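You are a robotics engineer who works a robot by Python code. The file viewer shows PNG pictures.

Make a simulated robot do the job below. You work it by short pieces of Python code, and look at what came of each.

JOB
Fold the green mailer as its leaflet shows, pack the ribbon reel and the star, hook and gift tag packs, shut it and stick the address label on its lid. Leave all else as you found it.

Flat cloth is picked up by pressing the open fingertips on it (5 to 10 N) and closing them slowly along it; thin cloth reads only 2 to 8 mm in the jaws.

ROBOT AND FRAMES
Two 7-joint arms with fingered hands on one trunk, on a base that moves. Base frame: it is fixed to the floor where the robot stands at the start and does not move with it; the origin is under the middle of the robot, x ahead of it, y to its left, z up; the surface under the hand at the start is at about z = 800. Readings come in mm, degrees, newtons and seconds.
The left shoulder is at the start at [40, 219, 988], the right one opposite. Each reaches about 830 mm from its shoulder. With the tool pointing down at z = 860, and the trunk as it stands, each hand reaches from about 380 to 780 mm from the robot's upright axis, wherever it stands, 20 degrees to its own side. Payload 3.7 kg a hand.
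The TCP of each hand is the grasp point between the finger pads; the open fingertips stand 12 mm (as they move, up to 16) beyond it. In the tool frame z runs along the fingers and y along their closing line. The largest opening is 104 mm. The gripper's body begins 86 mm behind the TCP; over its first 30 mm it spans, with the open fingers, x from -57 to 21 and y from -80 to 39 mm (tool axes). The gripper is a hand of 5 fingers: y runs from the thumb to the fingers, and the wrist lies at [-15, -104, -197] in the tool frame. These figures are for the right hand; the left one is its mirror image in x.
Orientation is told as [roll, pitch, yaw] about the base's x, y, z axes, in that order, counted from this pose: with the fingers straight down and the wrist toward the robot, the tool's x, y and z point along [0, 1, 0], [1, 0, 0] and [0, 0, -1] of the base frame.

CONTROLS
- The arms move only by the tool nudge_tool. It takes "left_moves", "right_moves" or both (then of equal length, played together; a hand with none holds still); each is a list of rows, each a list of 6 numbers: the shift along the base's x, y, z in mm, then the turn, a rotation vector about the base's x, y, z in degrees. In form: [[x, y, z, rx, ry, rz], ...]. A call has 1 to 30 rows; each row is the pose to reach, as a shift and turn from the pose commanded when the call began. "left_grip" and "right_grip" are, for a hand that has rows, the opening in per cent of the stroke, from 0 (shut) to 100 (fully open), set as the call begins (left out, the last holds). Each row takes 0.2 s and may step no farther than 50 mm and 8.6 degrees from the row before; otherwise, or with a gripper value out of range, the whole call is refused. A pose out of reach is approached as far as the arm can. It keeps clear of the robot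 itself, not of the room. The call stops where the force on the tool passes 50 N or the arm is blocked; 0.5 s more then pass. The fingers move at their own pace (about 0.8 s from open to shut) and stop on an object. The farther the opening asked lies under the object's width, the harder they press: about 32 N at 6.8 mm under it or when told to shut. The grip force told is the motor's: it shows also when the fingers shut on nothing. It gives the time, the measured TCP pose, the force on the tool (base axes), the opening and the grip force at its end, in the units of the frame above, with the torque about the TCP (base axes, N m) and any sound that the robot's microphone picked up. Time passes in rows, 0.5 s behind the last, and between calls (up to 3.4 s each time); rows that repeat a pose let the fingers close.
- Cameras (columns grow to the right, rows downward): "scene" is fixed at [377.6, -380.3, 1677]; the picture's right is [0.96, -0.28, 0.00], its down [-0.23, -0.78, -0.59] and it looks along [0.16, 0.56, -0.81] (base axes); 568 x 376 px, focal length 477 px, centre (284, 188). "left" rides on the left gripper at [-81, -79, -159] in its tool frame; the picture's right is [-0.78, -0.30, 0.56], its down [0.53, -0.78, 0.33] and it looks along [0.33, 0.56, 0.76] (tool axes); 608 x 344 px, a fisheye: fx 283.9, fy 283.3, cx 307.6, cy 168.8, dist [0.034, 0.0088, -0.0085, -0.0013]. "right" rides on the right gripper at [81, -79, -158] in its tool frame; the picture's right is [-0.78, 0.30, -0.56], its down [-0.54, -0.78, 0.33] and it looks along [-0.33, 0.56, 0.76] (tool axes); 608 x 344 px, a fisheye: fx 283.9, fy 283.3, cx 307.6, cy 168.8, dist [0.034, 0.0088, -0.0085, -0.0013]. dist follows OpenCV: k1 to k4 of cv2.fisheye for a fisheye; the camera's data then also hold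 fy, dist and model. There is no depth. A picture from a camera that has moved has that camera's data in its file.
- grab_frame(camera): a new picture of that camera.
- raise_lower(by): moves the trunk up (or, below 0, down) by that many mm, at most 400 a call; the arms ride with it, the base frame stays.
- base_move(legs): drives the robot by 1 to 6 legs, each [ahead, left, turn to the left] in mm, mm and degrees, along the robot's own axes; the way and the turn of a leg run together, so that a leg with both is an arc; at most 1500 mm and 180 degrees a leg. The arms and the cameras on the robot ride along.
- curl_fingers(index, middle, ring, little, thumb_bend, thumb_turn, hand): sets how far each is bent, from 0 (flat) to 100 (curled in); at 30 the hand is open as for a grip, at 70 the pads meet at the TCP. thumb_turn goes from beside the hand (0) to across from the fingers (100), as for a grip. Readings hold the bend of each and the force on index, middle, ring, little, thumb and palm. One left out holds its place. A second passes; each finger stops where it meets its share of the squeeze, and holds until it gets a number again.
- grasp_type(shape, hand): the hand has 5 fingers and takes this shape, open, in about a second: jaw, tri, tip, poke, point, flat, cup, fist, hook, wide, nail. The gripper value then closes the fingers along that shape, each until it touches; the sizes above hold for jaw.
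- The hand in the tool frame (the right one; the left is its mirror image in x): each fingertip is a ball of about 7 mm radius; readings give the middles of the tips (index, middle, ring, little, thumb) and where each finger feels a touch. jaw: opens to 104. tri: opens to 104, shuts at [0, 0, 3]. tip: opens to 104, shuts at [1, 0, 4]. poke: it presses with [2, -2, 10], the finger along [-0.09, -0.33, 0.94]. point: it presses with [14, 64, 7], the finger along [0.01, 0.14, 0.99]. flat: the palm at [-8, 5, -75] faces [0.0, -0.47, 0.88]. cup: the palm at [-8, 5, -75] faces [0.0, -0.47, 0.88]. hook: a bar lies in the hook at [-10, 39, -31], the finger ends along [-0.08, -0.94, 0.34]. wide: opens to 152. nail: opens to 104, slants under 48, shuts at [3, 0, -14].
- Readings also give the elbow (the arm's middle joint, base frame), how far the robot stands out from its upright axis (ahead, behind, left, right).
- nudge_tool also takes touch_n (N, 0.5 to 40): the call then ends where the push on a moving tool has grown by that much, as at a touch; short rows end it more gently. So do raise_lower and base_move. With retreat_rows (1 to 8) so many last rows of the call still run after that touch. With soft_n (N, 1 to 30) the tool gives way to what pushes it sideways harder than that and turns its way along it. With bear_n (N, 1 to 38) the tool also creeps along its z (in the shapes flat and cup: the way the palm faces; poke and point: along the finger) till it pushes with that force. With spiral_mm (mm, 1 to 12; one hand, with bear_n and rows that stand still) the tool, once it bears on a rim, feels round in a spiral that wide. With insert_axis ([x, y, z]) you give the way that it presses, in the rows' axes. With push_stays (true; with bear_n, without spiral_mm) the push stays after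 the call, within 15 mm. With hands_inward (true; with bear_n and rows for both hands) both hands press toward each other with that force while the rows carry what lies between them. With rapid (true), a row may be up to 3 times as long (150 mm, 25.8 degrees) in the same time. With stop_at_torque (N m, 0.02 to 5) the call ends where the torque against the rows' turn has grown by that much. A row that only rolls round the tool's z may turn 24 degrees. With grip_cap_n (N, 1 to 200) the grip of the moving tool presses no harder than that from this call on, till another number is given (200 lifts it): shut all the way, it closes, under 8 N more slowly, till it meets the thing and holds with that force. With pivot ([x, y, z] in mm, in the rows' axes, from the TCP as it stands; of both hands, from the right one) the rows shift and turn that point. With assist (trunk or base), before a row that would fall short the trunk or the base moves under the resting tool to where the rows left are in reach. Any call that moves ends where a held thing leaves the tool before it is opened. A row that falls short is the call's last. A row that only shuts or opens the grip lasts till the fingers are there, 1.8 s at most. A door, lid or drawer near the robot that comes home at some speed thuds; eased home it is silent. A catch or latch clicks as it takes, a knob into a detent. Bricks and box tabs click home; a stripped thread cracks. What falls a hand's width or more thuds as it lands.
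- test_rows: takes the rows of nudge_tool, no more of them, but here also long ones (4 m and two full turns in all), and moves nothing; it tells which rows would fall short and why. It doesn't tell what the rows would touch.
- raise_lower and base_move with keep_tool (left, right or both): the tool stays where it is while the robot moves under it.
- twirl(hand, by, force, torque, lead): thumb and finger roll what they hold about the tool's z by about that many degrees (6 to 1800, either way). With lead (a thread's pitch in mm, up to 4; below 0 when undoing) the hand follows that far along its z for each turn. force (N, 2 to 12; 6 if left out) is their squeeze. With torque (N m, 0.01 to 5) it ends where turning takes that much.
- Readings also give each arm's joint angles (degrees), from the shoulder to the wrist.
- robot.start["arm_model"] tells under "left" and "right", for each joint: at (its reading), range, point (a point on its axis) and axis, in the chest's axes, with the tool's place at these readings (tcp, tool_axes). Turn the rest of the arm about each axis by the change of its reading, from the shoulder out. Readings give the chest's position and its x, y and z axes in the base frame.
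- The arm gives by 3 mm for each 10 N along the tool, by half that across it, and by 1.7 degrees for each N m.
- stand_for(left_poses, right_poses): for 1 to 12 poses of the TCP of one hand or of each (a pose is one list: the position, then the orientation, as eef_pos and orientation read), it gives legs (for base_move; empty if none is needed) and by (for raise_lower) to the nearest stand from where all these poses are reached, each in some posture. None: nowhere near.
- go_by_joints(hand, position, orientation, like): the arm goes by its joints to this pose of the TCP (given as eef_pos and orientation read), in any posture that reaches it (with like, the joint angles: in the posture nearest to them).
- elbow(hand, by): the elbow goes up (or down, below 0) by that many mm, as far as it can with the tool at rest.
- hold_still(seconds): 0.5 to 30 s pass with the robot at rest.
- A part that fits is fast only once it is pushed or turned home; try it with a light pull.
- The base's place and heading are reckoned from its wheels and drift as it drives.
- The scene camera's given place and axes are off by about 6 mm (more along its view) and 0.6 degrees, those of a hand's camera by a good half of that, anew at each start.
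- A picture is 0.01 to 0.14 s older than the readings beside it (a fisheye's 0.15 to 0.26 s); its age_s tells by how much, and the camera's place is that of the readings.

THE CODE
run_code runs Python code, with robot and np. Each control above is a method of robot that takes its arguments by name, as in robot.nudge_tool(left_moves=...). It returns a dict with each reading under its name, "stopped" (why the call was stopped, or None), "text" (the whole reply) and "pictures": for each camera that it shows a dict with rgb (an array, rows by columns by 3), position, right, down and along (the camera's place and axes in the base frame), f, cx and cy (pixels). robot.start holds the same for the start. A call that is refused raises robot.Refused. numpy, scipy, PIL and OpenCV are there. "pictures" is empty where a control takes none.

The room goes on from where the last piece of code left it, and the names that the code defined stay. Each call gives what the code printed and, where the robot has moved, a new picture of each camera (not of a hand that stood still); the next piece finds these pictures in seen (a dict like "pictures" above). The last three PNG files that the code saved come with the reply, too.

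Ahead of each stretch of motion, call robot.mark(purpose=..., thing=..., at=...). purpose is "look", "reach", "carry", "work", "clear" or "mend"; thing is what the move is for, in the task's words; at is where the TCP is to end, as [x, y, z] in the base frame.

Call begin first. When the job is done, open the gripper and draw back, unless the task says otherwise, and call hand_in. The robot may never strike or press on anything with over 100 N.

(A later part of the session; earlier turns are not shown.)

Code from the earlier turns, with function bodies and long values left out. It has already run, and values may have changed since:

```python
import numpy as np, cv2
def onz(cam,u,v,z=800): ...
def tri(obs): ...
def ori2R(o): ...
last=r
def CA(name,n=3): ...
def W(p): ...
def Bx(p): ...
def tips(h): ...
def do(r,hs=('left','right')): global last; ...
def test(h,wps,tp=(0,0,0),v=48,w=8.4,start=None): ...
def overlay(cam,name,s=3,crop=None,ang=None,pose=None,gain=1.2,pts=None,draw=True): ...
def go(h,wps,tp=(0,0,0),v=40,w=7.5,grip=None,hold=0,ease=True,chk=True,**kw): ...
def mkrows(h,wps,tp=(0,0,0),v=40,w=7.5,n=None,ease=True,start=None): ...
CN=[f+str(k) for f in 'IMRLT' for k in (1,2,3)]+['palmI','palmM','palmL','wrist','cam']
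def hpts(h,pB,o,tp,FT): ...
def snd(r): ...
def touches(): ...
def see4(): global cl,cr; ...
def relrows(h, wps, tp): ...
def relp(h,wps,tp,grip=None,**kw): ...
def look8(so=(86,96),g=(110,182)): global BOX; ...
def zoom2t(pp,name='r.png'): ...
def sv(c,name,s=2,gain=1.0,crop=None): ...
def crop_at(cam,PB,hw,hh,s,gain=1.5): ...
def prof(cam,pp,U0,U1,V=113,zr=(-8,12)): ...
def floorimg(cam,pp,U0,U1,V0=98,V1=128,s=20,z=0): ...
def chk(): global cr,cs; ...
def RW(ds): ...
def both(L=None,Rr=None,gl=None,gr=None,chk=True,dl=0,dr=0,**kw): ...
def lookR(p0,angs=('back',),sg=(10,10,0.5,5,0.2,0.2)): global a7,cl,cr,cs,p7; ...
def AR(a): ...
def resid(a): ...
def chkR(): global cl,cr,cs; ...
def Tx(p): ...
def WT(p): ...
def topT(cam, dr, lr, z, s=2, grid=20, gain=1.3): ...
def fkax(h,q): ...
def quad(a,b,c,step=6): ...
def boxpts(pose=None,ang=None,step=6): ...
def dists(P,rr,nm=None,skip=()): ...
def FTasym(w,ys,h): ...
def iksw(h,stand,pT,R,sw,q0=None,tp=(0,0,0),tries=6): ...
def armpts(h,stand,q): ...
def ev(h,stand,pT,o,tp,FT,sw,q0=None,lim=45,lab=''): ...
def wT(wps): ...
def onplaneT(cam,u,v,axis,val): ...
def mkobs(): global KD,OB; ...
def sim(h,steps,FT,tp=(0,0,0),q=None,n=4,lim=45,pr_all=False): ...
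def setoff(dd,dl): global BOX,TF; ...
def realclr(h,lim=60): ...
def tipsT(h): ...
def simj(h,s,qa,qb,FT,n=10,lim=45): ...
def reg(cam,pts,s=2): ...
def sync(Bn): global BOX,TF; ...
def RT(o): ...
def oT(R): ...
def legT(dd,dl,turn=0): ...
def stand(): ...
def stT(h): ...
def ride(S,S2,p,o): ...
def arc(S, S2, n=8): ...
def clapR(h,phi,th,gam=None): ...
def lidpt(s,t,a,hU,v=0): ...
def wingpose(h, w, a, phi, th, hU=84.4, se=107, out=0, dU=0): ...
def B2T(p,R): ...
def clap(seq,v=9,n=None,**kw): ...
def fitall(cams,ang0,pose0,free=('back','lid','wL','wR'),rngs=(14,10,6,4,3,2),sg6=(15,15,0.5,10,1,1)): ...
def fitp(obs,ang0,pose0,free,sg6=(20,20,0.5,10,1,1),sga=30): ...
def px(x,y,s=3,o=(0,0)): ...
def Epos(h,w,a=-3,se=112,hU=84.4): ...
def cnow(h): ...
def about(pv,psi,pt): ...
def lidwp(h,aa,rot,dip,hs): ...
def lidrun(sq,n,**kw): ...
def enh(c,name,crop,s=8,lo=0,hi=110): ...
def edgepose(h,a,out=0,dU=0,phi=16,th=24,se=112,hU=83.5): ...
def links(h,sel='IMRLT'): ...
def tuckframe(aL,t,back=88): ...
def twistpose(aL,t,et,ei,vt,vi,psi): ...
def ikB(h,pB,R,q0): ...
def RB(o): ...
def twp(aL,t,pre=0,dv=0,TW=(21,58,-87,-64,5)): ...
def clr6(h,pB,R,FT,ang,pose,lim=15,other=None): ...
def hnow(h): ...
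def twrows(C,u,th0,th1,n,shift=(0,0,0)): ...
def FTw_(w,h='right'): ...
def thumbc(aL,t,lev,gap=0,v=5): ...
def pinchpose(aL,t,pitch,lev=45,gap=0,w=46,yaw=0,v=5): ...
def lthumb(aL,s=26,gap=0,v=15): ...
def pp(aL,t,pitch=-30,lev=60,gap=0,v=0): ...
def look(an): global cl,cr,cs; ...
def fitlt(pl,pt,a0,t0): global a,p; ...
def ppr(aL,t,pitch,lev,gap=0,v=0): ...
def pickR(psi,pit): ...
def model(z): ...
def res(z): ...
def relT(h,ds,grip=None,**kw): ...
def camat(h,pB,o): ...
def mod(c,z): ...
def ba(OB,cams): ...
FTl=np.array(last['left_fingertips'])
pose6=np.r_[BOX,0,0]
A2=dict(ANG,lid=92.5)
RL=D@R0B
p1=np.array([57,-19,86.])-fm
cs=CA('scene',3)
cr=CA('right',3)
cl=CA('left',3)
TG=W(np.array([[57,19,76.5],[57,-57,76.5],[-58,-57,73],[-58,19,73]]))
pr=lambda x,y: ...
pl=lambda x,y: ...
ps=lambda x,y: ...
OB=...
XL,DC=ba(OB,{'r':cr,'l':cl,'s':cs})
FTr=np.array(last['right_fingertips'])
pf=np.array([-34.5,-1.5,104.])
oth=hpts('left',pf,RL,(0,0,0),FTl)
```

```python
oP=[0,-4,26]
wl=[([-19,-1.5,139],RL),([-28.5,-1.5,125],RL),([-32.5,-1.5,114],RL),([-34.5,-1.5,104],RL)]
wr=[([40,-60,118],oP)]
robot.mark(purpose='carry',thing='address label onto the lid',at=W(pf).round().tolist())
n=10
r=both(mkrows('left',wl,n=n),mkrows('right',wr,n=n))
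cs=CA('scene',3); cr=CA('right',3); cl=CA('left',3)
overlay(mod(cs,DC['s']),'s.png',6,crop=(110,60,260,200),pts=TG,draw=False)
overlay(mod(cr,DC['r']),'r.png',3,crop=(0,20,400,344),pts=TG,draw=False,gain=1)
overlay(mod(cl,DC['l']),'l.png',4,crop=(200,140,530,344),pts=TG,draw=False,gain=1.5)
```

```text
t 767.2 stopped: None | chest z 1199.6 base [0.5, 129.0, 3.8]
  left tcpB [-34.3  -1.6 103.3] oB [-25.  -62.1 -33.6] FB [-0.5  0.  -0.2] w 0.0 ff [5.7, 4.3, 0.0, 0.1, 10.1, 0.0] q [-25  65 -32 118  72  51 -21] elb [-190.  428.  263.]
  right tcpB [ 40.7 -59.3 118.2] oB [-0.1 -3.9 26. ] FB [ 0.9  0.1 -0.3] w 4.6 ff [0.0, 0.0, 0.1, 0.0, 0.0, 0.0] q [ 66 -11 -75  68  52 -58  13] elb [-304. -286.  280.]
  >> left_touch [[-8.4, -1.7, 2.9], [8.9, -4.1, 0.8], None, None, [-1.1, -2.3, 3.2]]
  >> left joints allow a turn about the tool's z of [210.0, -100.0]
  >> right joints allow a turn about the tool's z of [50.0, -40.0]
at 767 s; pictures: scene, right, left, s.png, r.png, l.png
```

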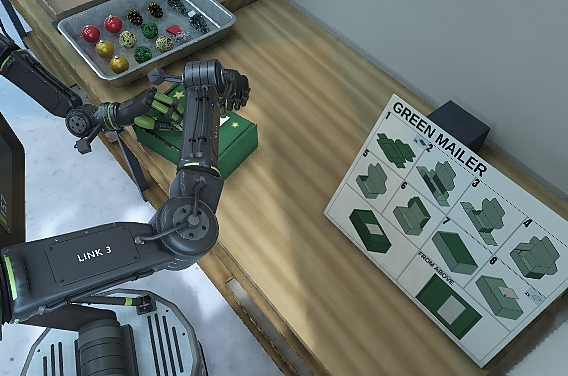

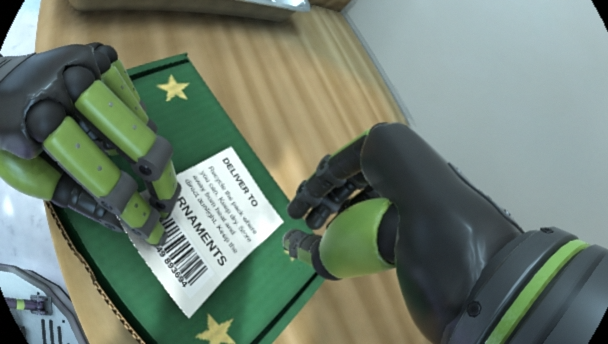

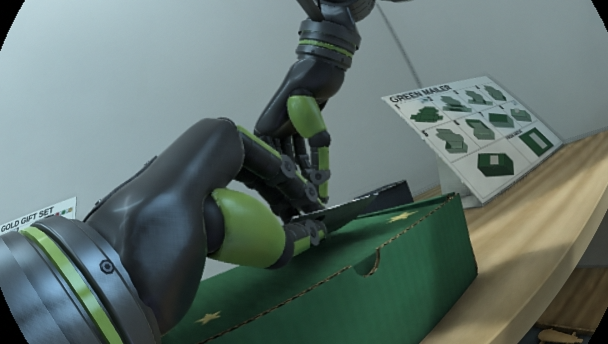

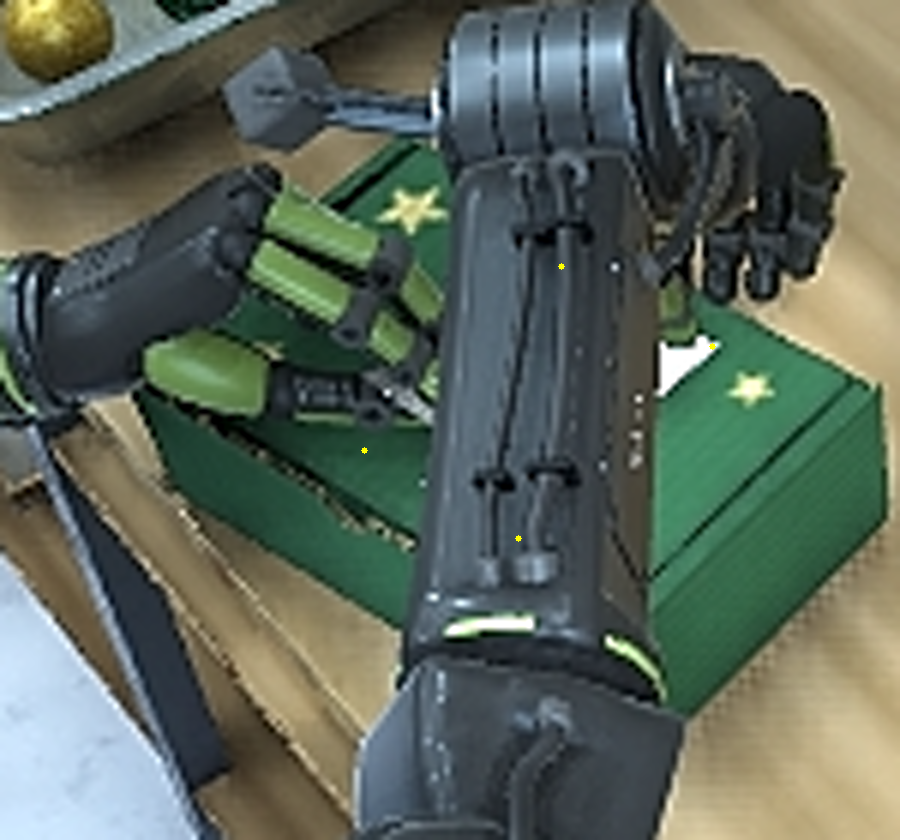

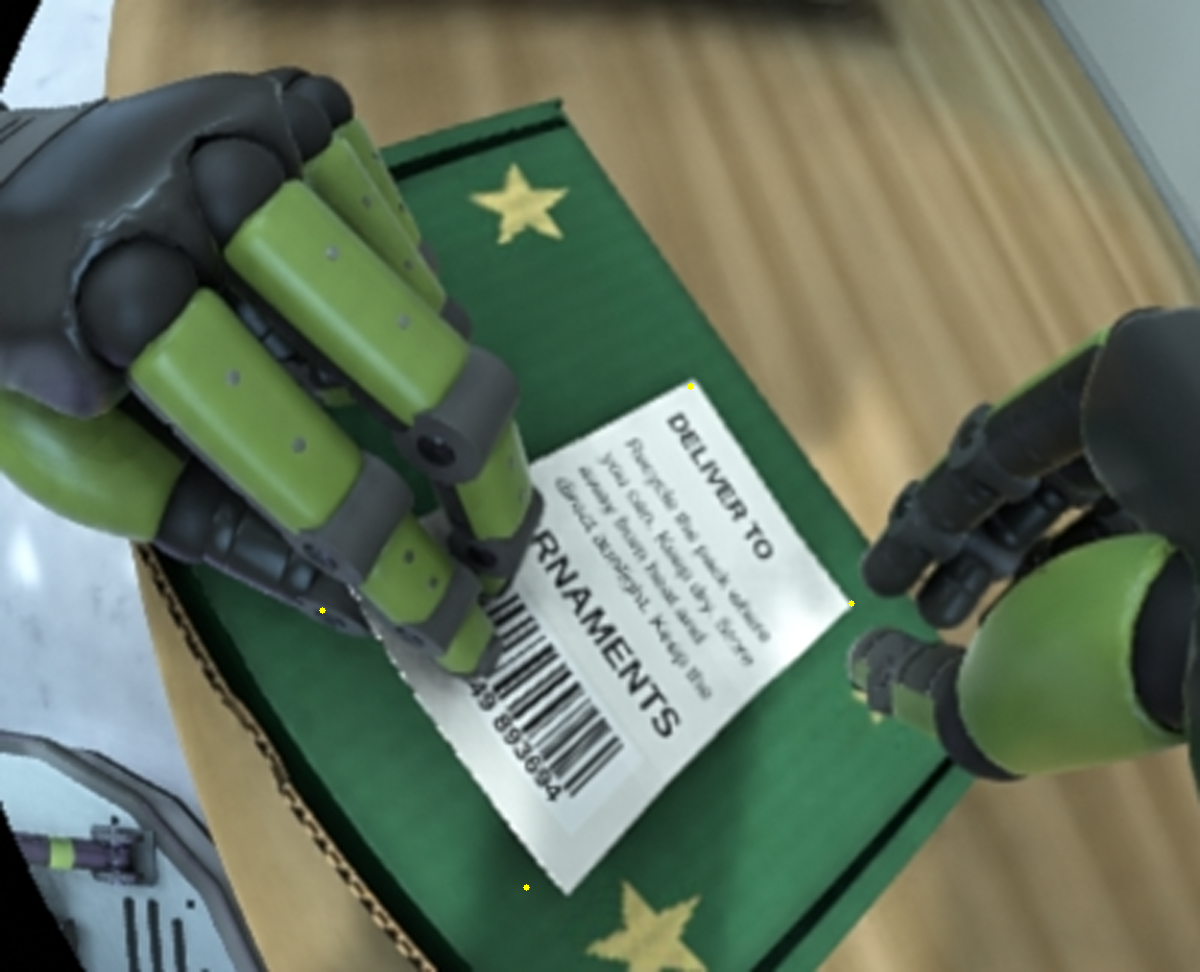

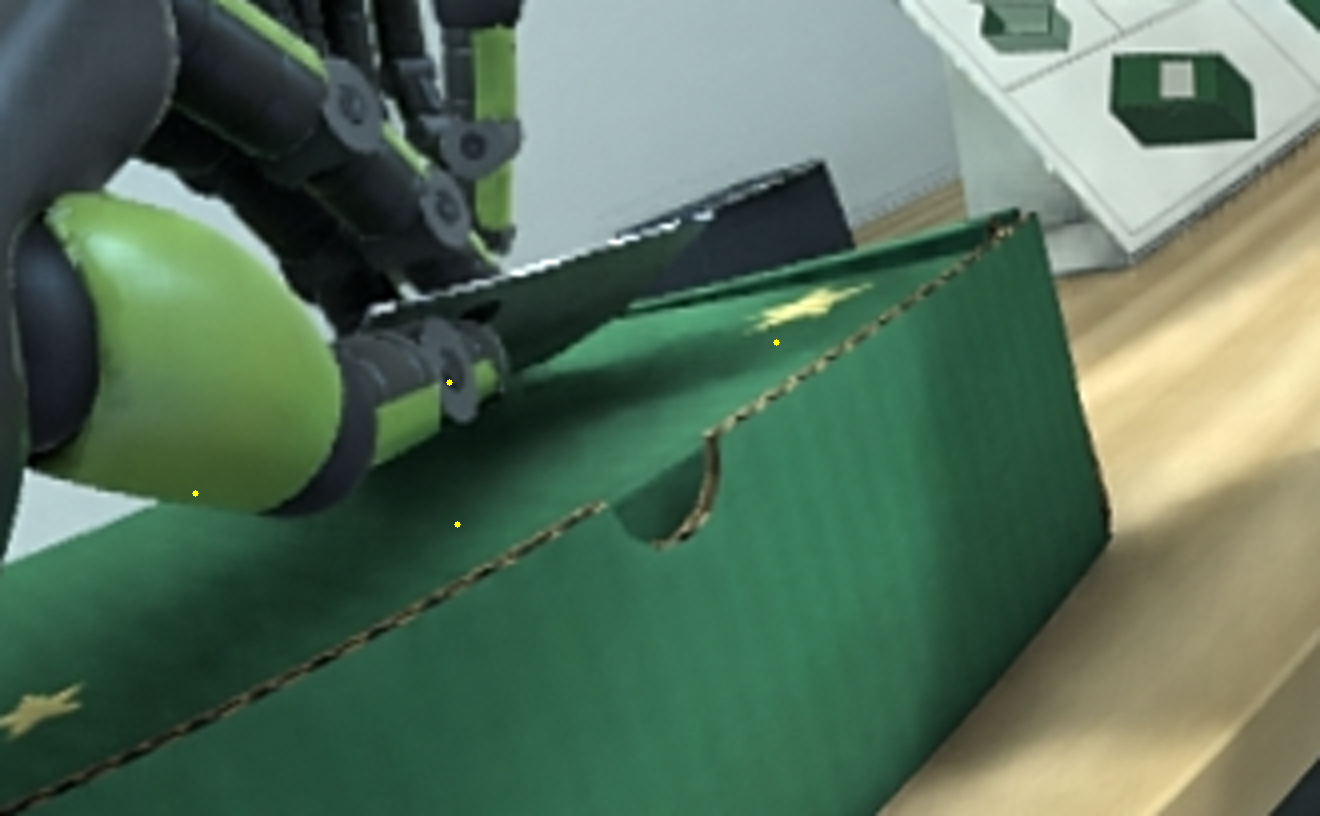

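```python
print(CN)
pP=np.array([40,-19,84.])
c=camat('right',pP,oP); P2,r2,n2=hnow('left'); d=np.linalg.norm(P2-Bx(c['position']),axis=1)-r2; print('cam gap',d.min().round(),n2[d.argmin()],clr6('right',pP,ori2R(oP),FTr,A2,pose6,lim=-50,other=hnow('left')))
assert d.min()>35
robot.mark(purpose='work',thing='press the address label onto the lid',at=W(pP).round().tolist())
r=go('right',[([40,-21,104],oP),([40,-19,94],oP),([40,-19,78],oP)],v=9,touch_n=5)
print(tips('right').round(1)); touches(); snd(r)
cr=CA('right',3); overlay(mod(cr,DC['r']),'r.png',3,crop=(0,20,400,344),pts=TG,draw=False,gain=1)
```

```text
['I1', 'I2', 'I3', 'M1', 'M2', 'M3', 'R1', 'R2', 'R3', 'L1', 'L2', 'L3', 'T1', 'T2', 'T3', 'palmI', 'palmM', 'palmL', 'wrist', 'cam']
cam gap 74.0 palmI {'hand': (35, 'T1', 'M2')}
t 770.4 stopped: stopped in row 8 (right hand): the force on the tool changed by as much as was asked; the commanded pose now lies on the row's line, as far along as the tool got | chest z 1199.2 base [0.5, 129.0, 3.8]
  right tcpB [ 41.5 -20.1  91.5] oB [-0.1 -4.1 26.1] FB [0.2 0.1 0. ] w 5.2 ff [0.0, 0.0, 0.0, 0.0, 0.1, 0.0] q [ 71 -15 -88  64  56 -49  21] elb [-292. -268.  300.]
  >> left_touch [[-8.4, -2.0, 2.8], [9.1, -4.0, 1.3], None, None, [-0.6, -3.5, 3.1]]
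  >> right joints allow a turn about the tool's z of [40.0, -40.0]
  >> stopped in row 8 (right hand) the force on the tool changed by as much as was asked; the commanded pose now lies on the row's line, as far along as the tool got
[[ 49.4 -10.4  88.6]
 [ 55.9 -25.6  87.7]
 [ 63.8 -39.9  92. ]
 [ 71.5 -53.5 103.7]
 [ 32.1 -24.9  87. ]]
left touch [[-40.4, -7.9, 102.0], [-27.6, 3.5, 97.4], None, None, [-34.5, -3.4, 99.0]]
SOUND: [] []
at 770 s; pictures: scene, right, r.png
```

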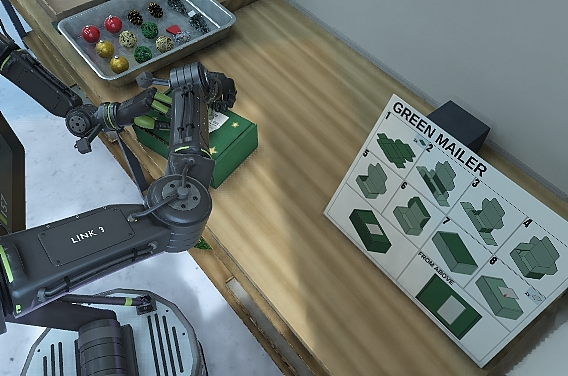

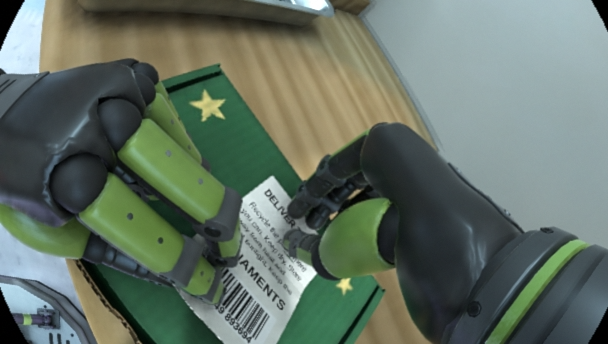

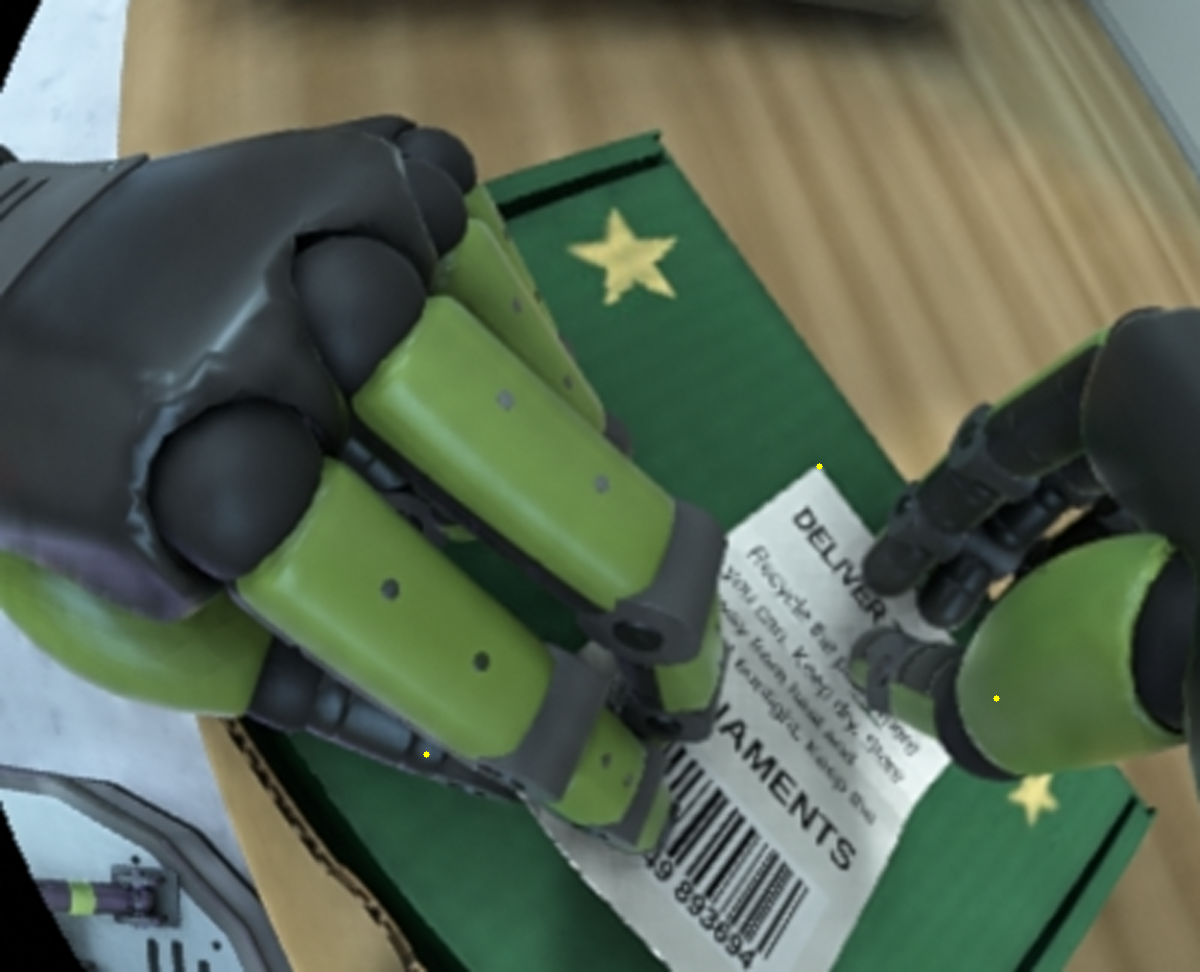

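```python
r=do(robot.nudge_tool(right_moves=[[-1.5,-0.5,0,0,0,0]]*6,bear_n=7,push_stays=True),('right',))
print(tips('right').round(1)); touches(); snd(r)
cr=CA('right',3); cl=CA('left',3); overlay(mod(cr,DC['r']),'r.png',3,crop=(0,20,400,344),pts=TG,draw=False,gain=1)
overlay(mod(cl,DC['l']),'l.png',4,crop=(200,140,530,344),pts=TG,draw=False,gain=1.5)
print(tips('left').round(1))
```

```text
t 771.9 stopped: None | chest z 1198.0 base [0.5, 129.0, 3.8]
  right tcpB [ 40.5 -18.3  88.9] oB [-0.1 -4.1 26.1] FB [ 0.1 -1.   7.2] w 7.9 ff [0.1, 0.0, 0.1, 0.0, 7.0, 0.1] q [ 70 -15 -88  64  56 -49  21] elb [-292. -269.  296.]
  >> left_mean force [0.73, 0.19, -0.42]
  >> left_touch [[-7.5, -1.8, 3.1], [9.1, -4.6, 1.1], None, None, [-1.0, -3.3, 3.2]]
  >> right_mean force [0.28, -1.06, 6.71]
  >> right_still pressing with 7
  >> right_touch [None, None, None, None, [2.9, -14.6, 11.9]]
  >> right joints allow a turn about the tool's z of [40.0, -40.0]
[[ 48.3  -8.5  86. ]
 [ 54.9 -23.8  85.1]
 [ 62.8 -38.1  89.4]
 [ 70.5 -51.7 101.1]
 [ 31.6 -23.2  87. ]]
left touch [[-39.9, -7.8, 102.0], [-28.4, 3.7, 97.1], None, None, [-35.2, -3.9, 99.3]]
right touch [None, None, None, None, [26.9, -21.7, 76.0]]
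SOUND: [] []
[[-38.5  -8.1 105.8]
 [-26.7   3.5 103.8]
 [-44.4  65.1 122.7]
 [-37.3  75.6 122.4]
 [-37.3  -2.3  94.9]]
at 772 s; pictures: scene, r.png, l.png
```

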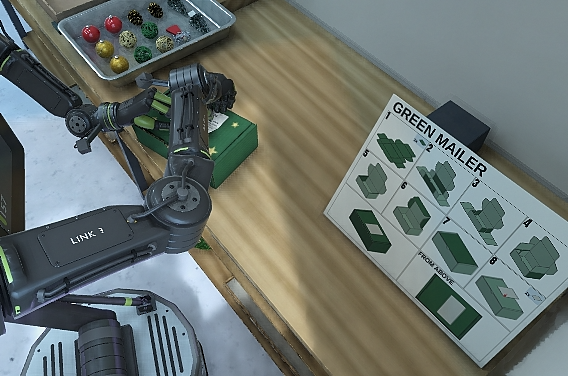

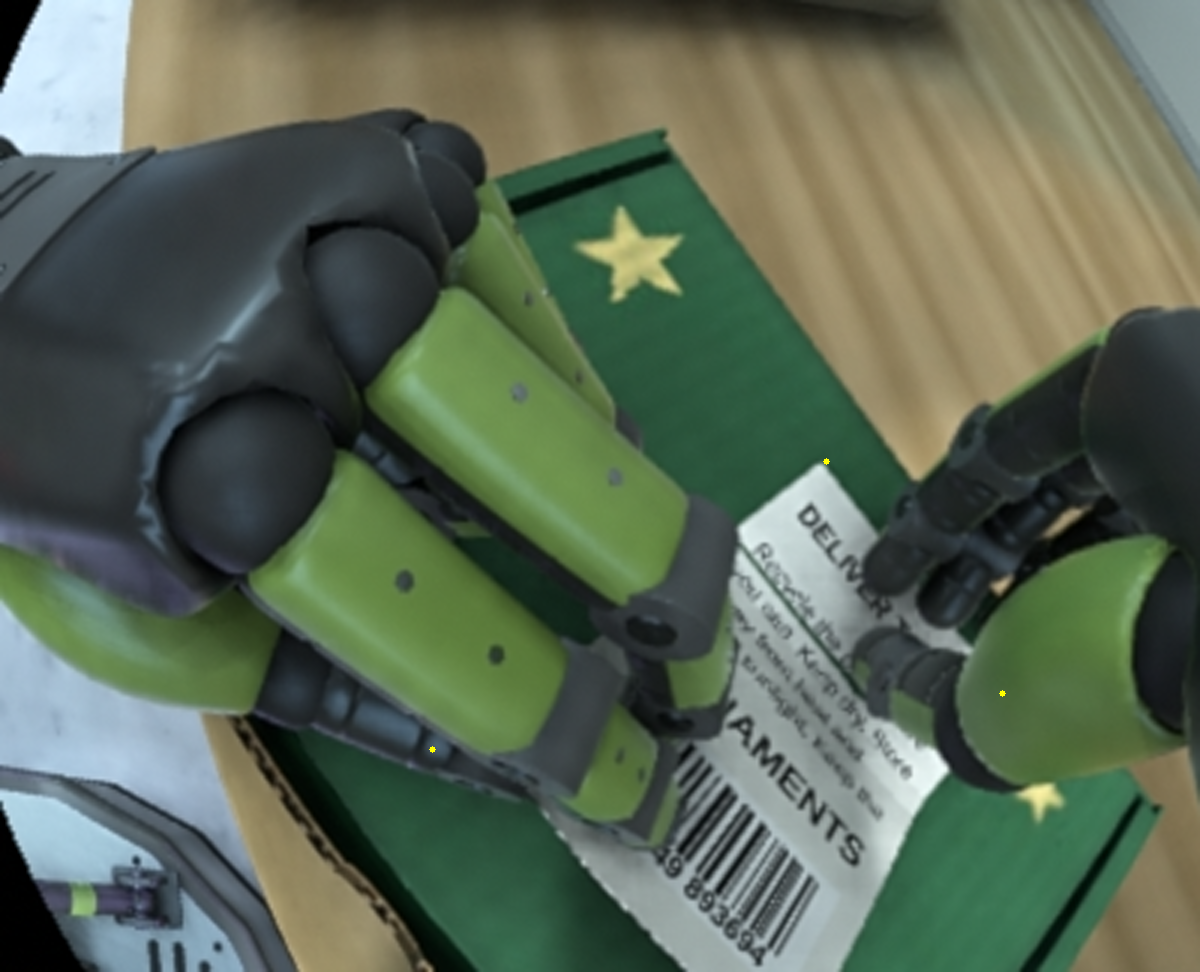

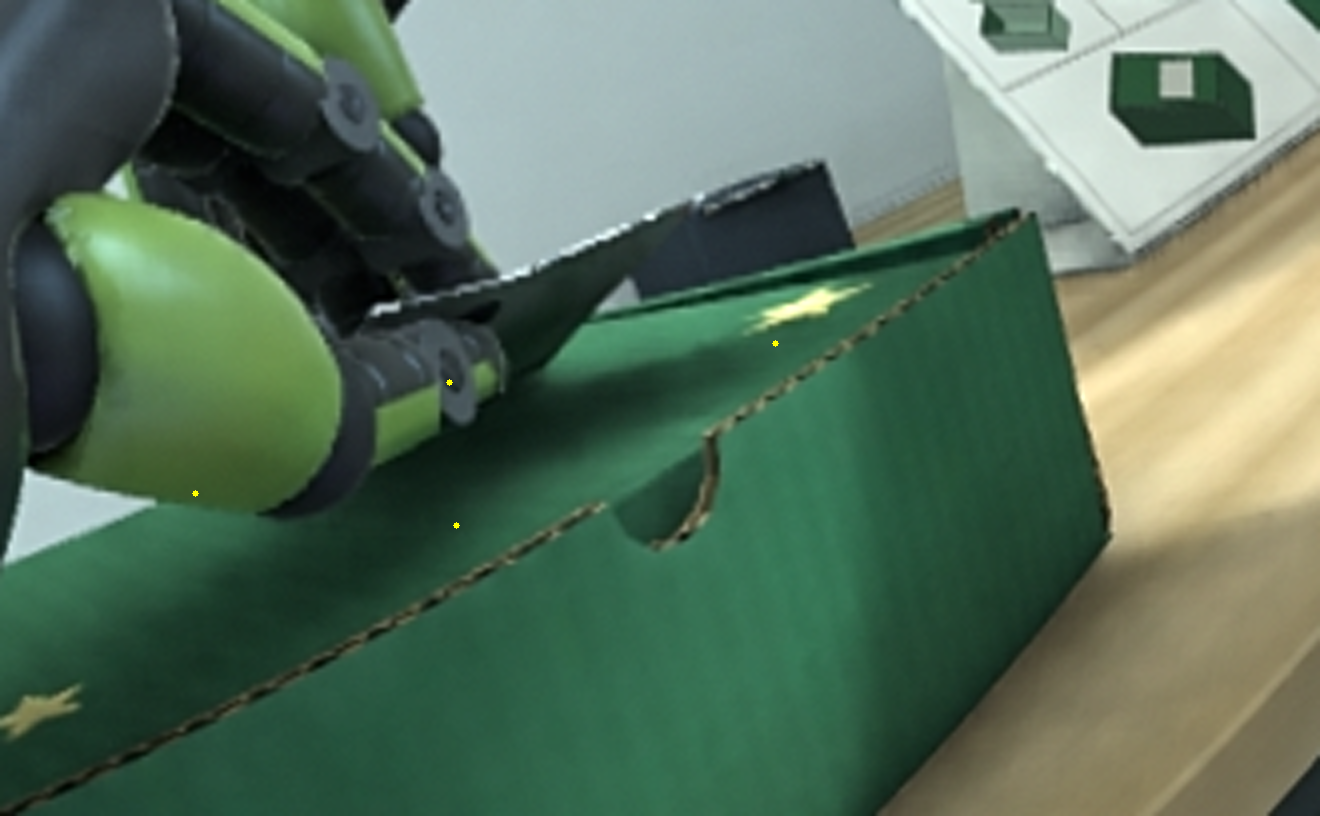

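```python
robot.mark(purpose='clear',thing='address label',at=W([-68,28,114]).round().tolist())
r=go('left',[([-36,0,104.5],RL),([-50,12,109],RL),([-68,28,114],RL)],v=7,grip=15)
print(tips('left').round(1)); touches(); snd(r)
cr=CA('right',3); cl=CA('left',3); overlay(mod(cr,DC['r']),'r.png',3,crop=(0,20,400,344),pts=TG,draw=False,gain=1)
overlay(mod(cl,DC['l']),'l.png',4,crop=(200,140,530,344),pts=TG,draw=False,gain=1.5)
```

```text
t 774.4 stopped: None | chest z 1199.6 base [0.5, 129.0, 3.8]
  left tcpB [-69.   27.6 114.1] oB [-24.9 -62.2 -33.6] FB [0.  0.4 0.3] w 12.1 ff [0.0, 0.0, 0.1, 0.0, 0.4, 0.1] q [-35  71 -31 123  71  60 -23] elb [-186.  443.  294.]
  >> left_touch [None, None, None, None, [1.0, -7.5, 3.0]]
  >> right_still pressing with 7
  >> right_touch [None, None, None, None, [3.1, -13.7, 11.3]]
  >> left joints allow a turn about the tool's z of [170.0, -70.0]
[[-68.8  15.1 126.7]
 [-54.1  25.4 124.7]
 [-75.6  87.4 127. ]
 [-69.9  99.6 125.5]
 [-72.9  28.4  99.2]]
left touch [None, None, None, None, [-69.8, 27.7, 106.0]]
right touch [None, None, None, None, [26.0, -20.6, 76.2]]
SOUND: [] []
at 774 s; pictures: scene, left, r.png, l.png
```

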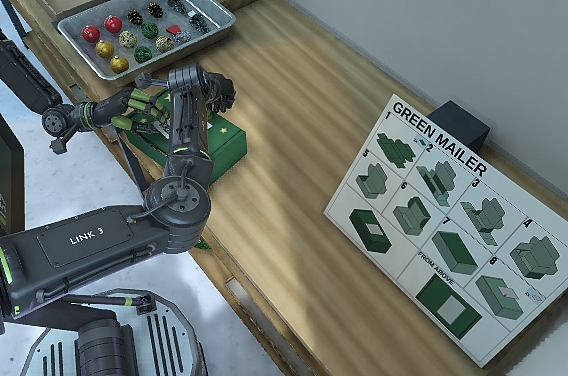

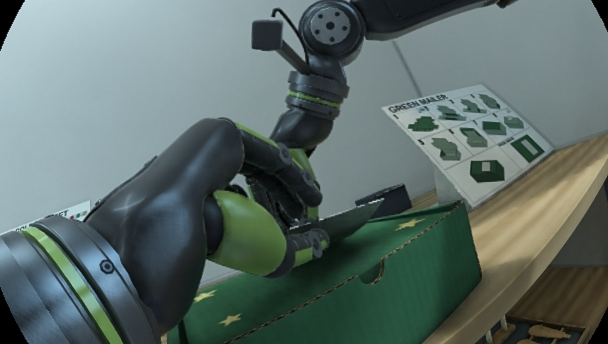

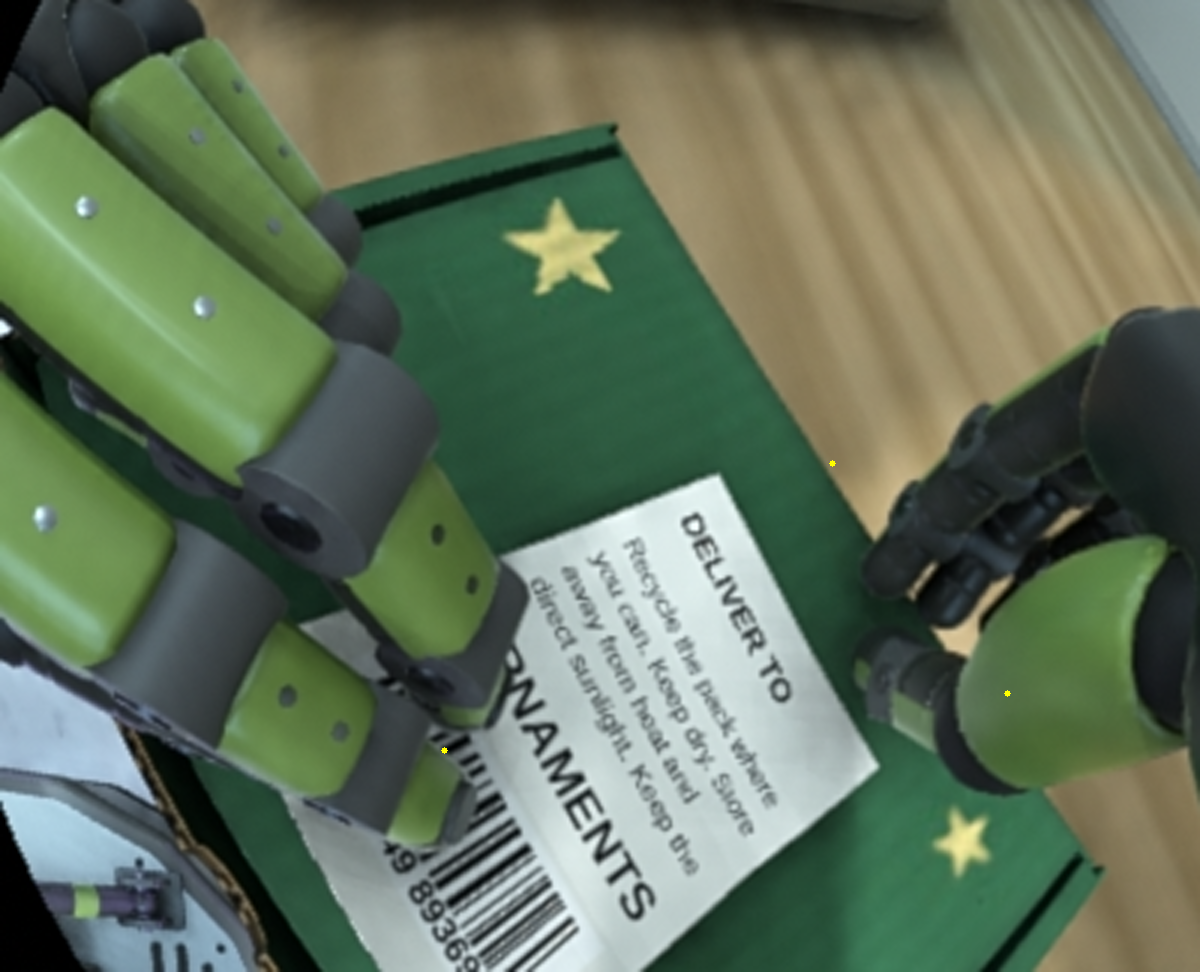

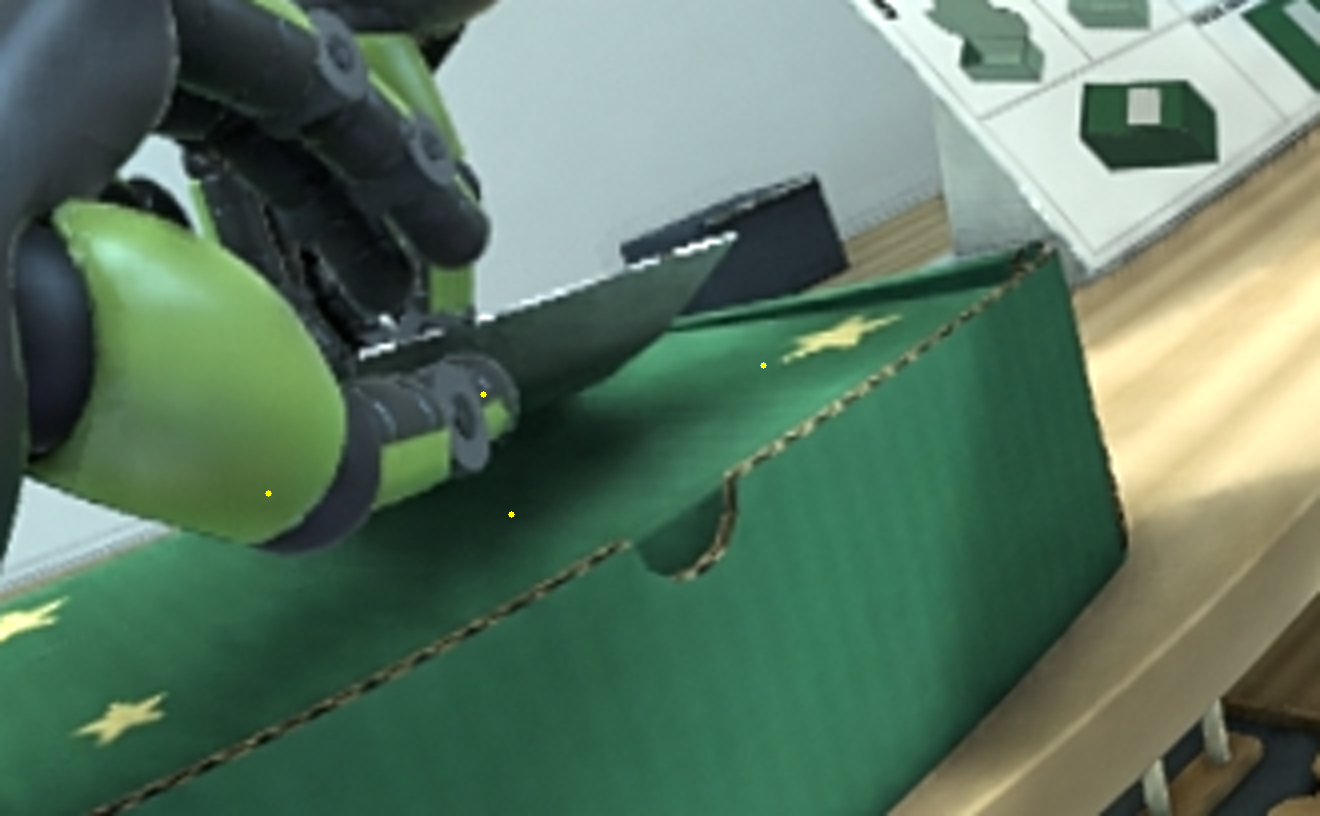

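```python
cs=CA('scene',4); cr=CA('right',4); cl=CA('left',4)
sv(cs,'s.png',6,1.3,crop=(90,60,260,200)); sv(cr,'r.png',3,1.0,crop=(0,20,400,344)); sv(cl,'l.png',4,1.6,crop=(160,150,500,344))
print(r['text'])
```

```text
t: 774.4
left_eef_pos: [313.3, 402.6, 916.6]
left_orientation: [-24.9, -62.2, 6.7]
left_ft_force: [-0.2, 0.3, 0.3]
left_ft_torque: [-0.02, -0.01, -0.02]
left_gripper_width: 12.1
left_gripper_force: 0.0
left_shape: tri
left_bend: [64.0, 64.0, 95.0, 96.0, 66.0, 100.0]
left_finger forces: [0.0, 0.0, 0.1, 0.0, 0.4, 0.1]
left_fingertips: [[-9.2, 14.4, 4.7], [8.8, 15.8, 3.8], [25.0, -6.6, -55.8], [36.6, -8.8, -62.4], [0.2, -14.9, 4.0]]
left_touch: [-, -, -, -, [1.0, -7.5, 3.0]]
left_joint angles: [-35.3, 71.0, -31.3, 123.1, 71.3, 60.2, -23.2]
left_elbow: [-44.8, 643.6, 1096.9]
right_eef_pos: [424.9, 437.8, 891.0]
right_orientation: [0.0, -4.1, 66.4]
right_ft_force: [-1.2, -0.5, 6.6]
right_still pressing with: 7
right_ft_torque: [-0.07, 0.04, 0.0]
right_gripper_width: 8.0
right_gripper_force: 0.1
right_shape: wide
right_bend: [68.0, 68.0, 67.0, 67.0, 66.0, 100.0]
right_finger forces: [0.0, 0.0, 0.0, 0.1, 6.6, 0.1]
right_fingertips: [[5.3, 11.1, 3.7], [-11.3, 10.2, 4.6], [-27.6, 11.3, 0.4], [-43.2, 13.1, -11.2], [-0.5, -10.2, 1.2]]
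right_touch: [-, -, -, -, [3.1, -13.7, 11.3]]
right_joint angles: [70.2, -14.9, -87.6, 63.8, 55.7, -49.0, 21.5]
right_elbow: [333.5, 33.0, 1097.3]
left joints allow a turn about the tool's z of: [170.0, -70.0]
trunk travel left (down, up): [-436.0, 35.0]
robot x, y, heading: [0.5, 129.0, 3.8]
stands out: [507.0, 319.0, 594.0, 282.0]
chest position: [3.0, 131.7, 1199.6]
chest axes: [[0.9977, 0.0678, -0.0002], [-0.0678, 0.9977, -0.0022], [0.0001, 0.0022, 1.0]]
at 774 s; pictures: s.png, r.png, l.png
```

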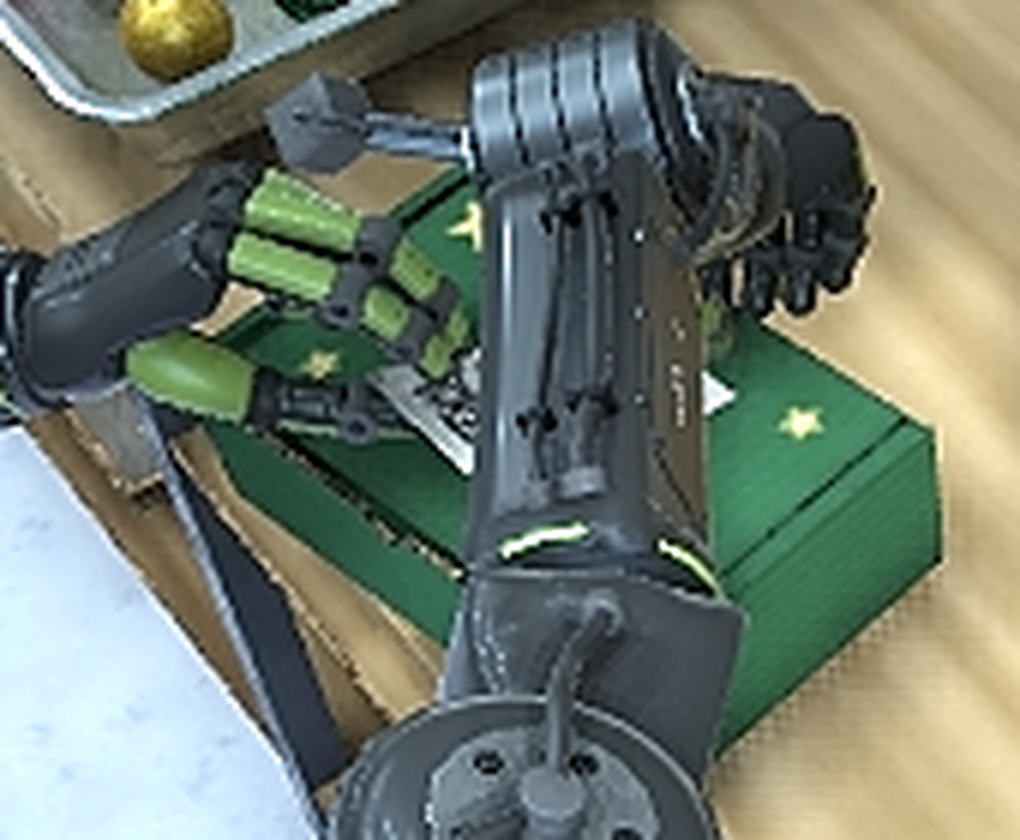

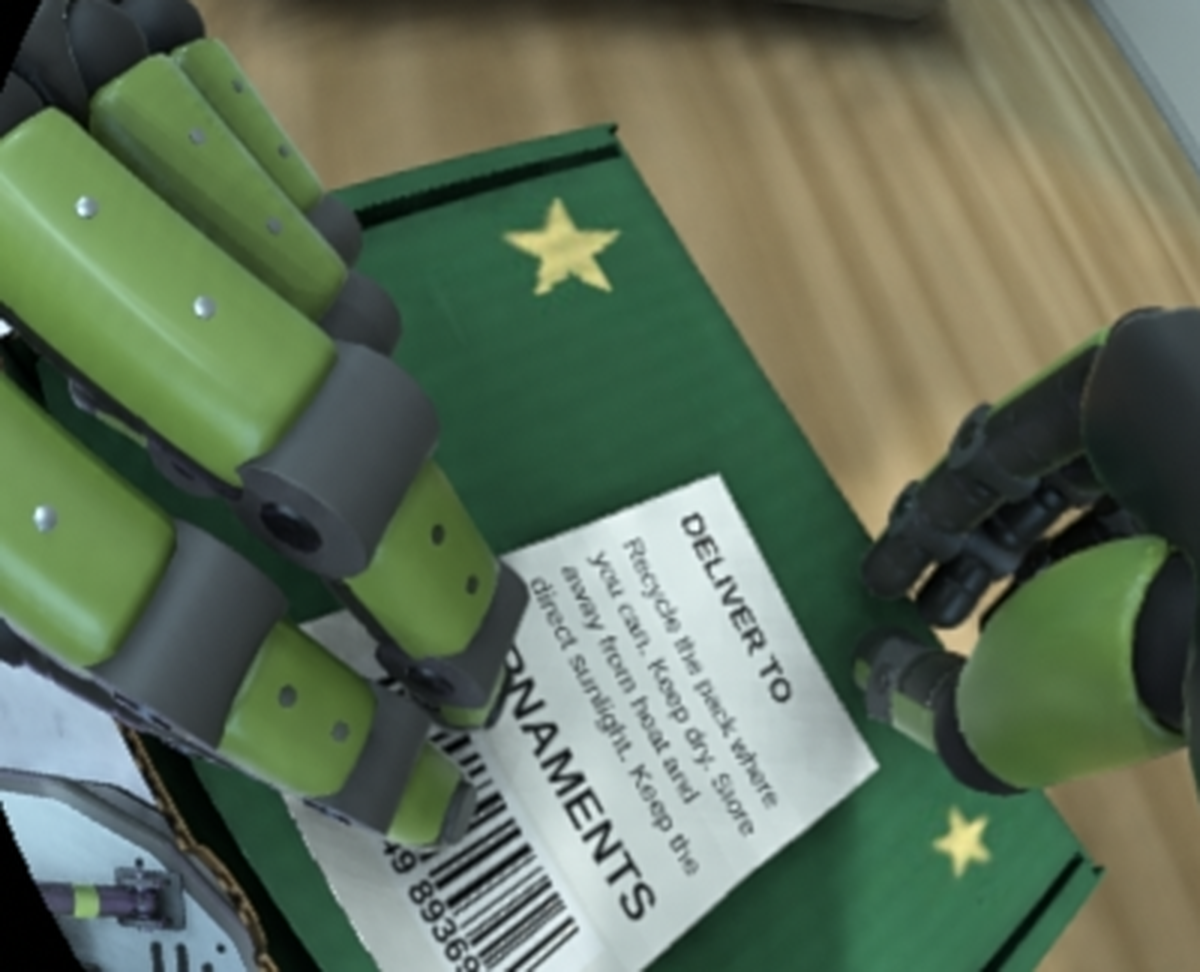

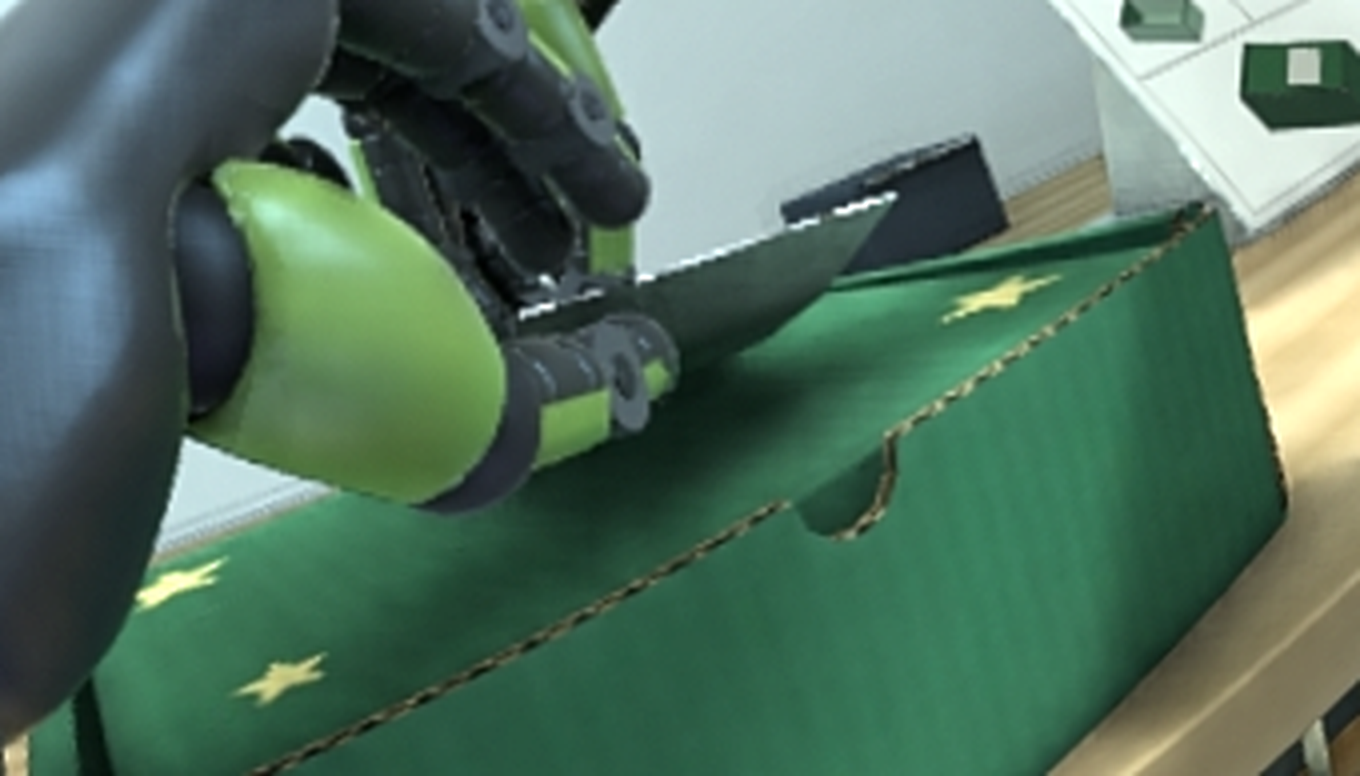

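```python
pr=lambda x,y:px(x,y,3,(0,20)); pl=lambda x,y:px(x,y,4,(160,150)); ps=lambda x,y:px(x,y,6,(90,60))
XL0=XL; DC0=DC
c_s=mod(cs,DC['s'])
OB={'NL':{'r':pr(205,660),'l':pl(518,316),'s':ps(362,375)},
'NR':{'l':pl(898,196)},
'FR':{'r':pr(880,766),'s':ps(736,399)},
'sFL':{'l':pl(282,679),'s':ps(322,364)},
'sBL':{'r':pr(563,247),'l':pl(178,586)},
'sBR':{'r':pr(963,841),'s':ps(801,423)},
'cBR':{'r':pr(1103,870),'s':ps(935,428)},
}
cams={'r':mod(cr,DC['r']),'l':mod(cl,DC['l']),'s':c_s}
del OB['NL']['r']
for n,o in OB.items():
    if len(o)>1:
        p,e=tri([(cams[k],*v) for k,v in o.items()]); print(n,Bx(p).round(1),np.round(e,1))
for n,k,uv,z in[('sBL','r',pr(563,247),78),('sBR','r',pr(963,841),77),('cBL','r',pr(616,125),79),('cBR','r',pr(1103,870),77),('FL','r',pr(720,474),77),('FR','r',pr(880,766),77),('sFL','s',ps(322,364),75),('sBR','s',ps(801,423),77),('FR','s',ps(736,399),77),('sFR','l',pl(1000,298),73.7),('sFL','l',pl(282,679),75)]:
    print(n,k,Bx(onz(cams[k],*uv,802.5+z)).round(1))
print({k:Bx(v).round(1) for k,v in XL0.items()})
```

```text
NL [-79.9  48.5 113.8] [0.6 0.6]
FR [ 14.3 -44.   76. ] [0.1 0.1]
sFL [-61.1  99.7  73.1] [0.4 0.4]
sBL [28.2 99.7 76.2] [1.3 1.3]
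sBR [ 18.1 -72.6  76.9] [0.2 0.2]
cBR [  46.4 -114.6   75.1] [0.2 0.2]
sBL r [ 27.7 100.2  78. ]
sBR r [ 17.8 -72.5  77. ]
cBL r [ 63.1 129.8  79. ]
cBR r [  44.7 -113.    77. ]
FL r [27.8 32.3 77. ]
FR r [ 13.7 -43.7  77. ]
sFL s [-61.9  98.6  75. ]
sBR s [ 18.3 -72.7  77. ]
FR s [ 13.8 -44.7  77. ]
sFR l [-74.8 -65.4  73.7]
sFL l [-68.6 100.6  75. ]
{'NL': array([-36. ,  15.8, 154.6]), 'NR': array([-37.9, -60.5, 148.1]), 'K1': array([ -1.9, -60.8, 133.5]), 'FR': array([ 56.6, -58.2,  84.9]), 'FL': array([55.7, 18. , 89.2]), 'sFL': array([-46.7,  80. ,  77.2]), 'sBR': array([ 48.3, -82.2,  76.6]), 'sFR': array([-44.2, -86. ,  73.7])}
at 774 s; pictures: none, as the robot has not moved
```

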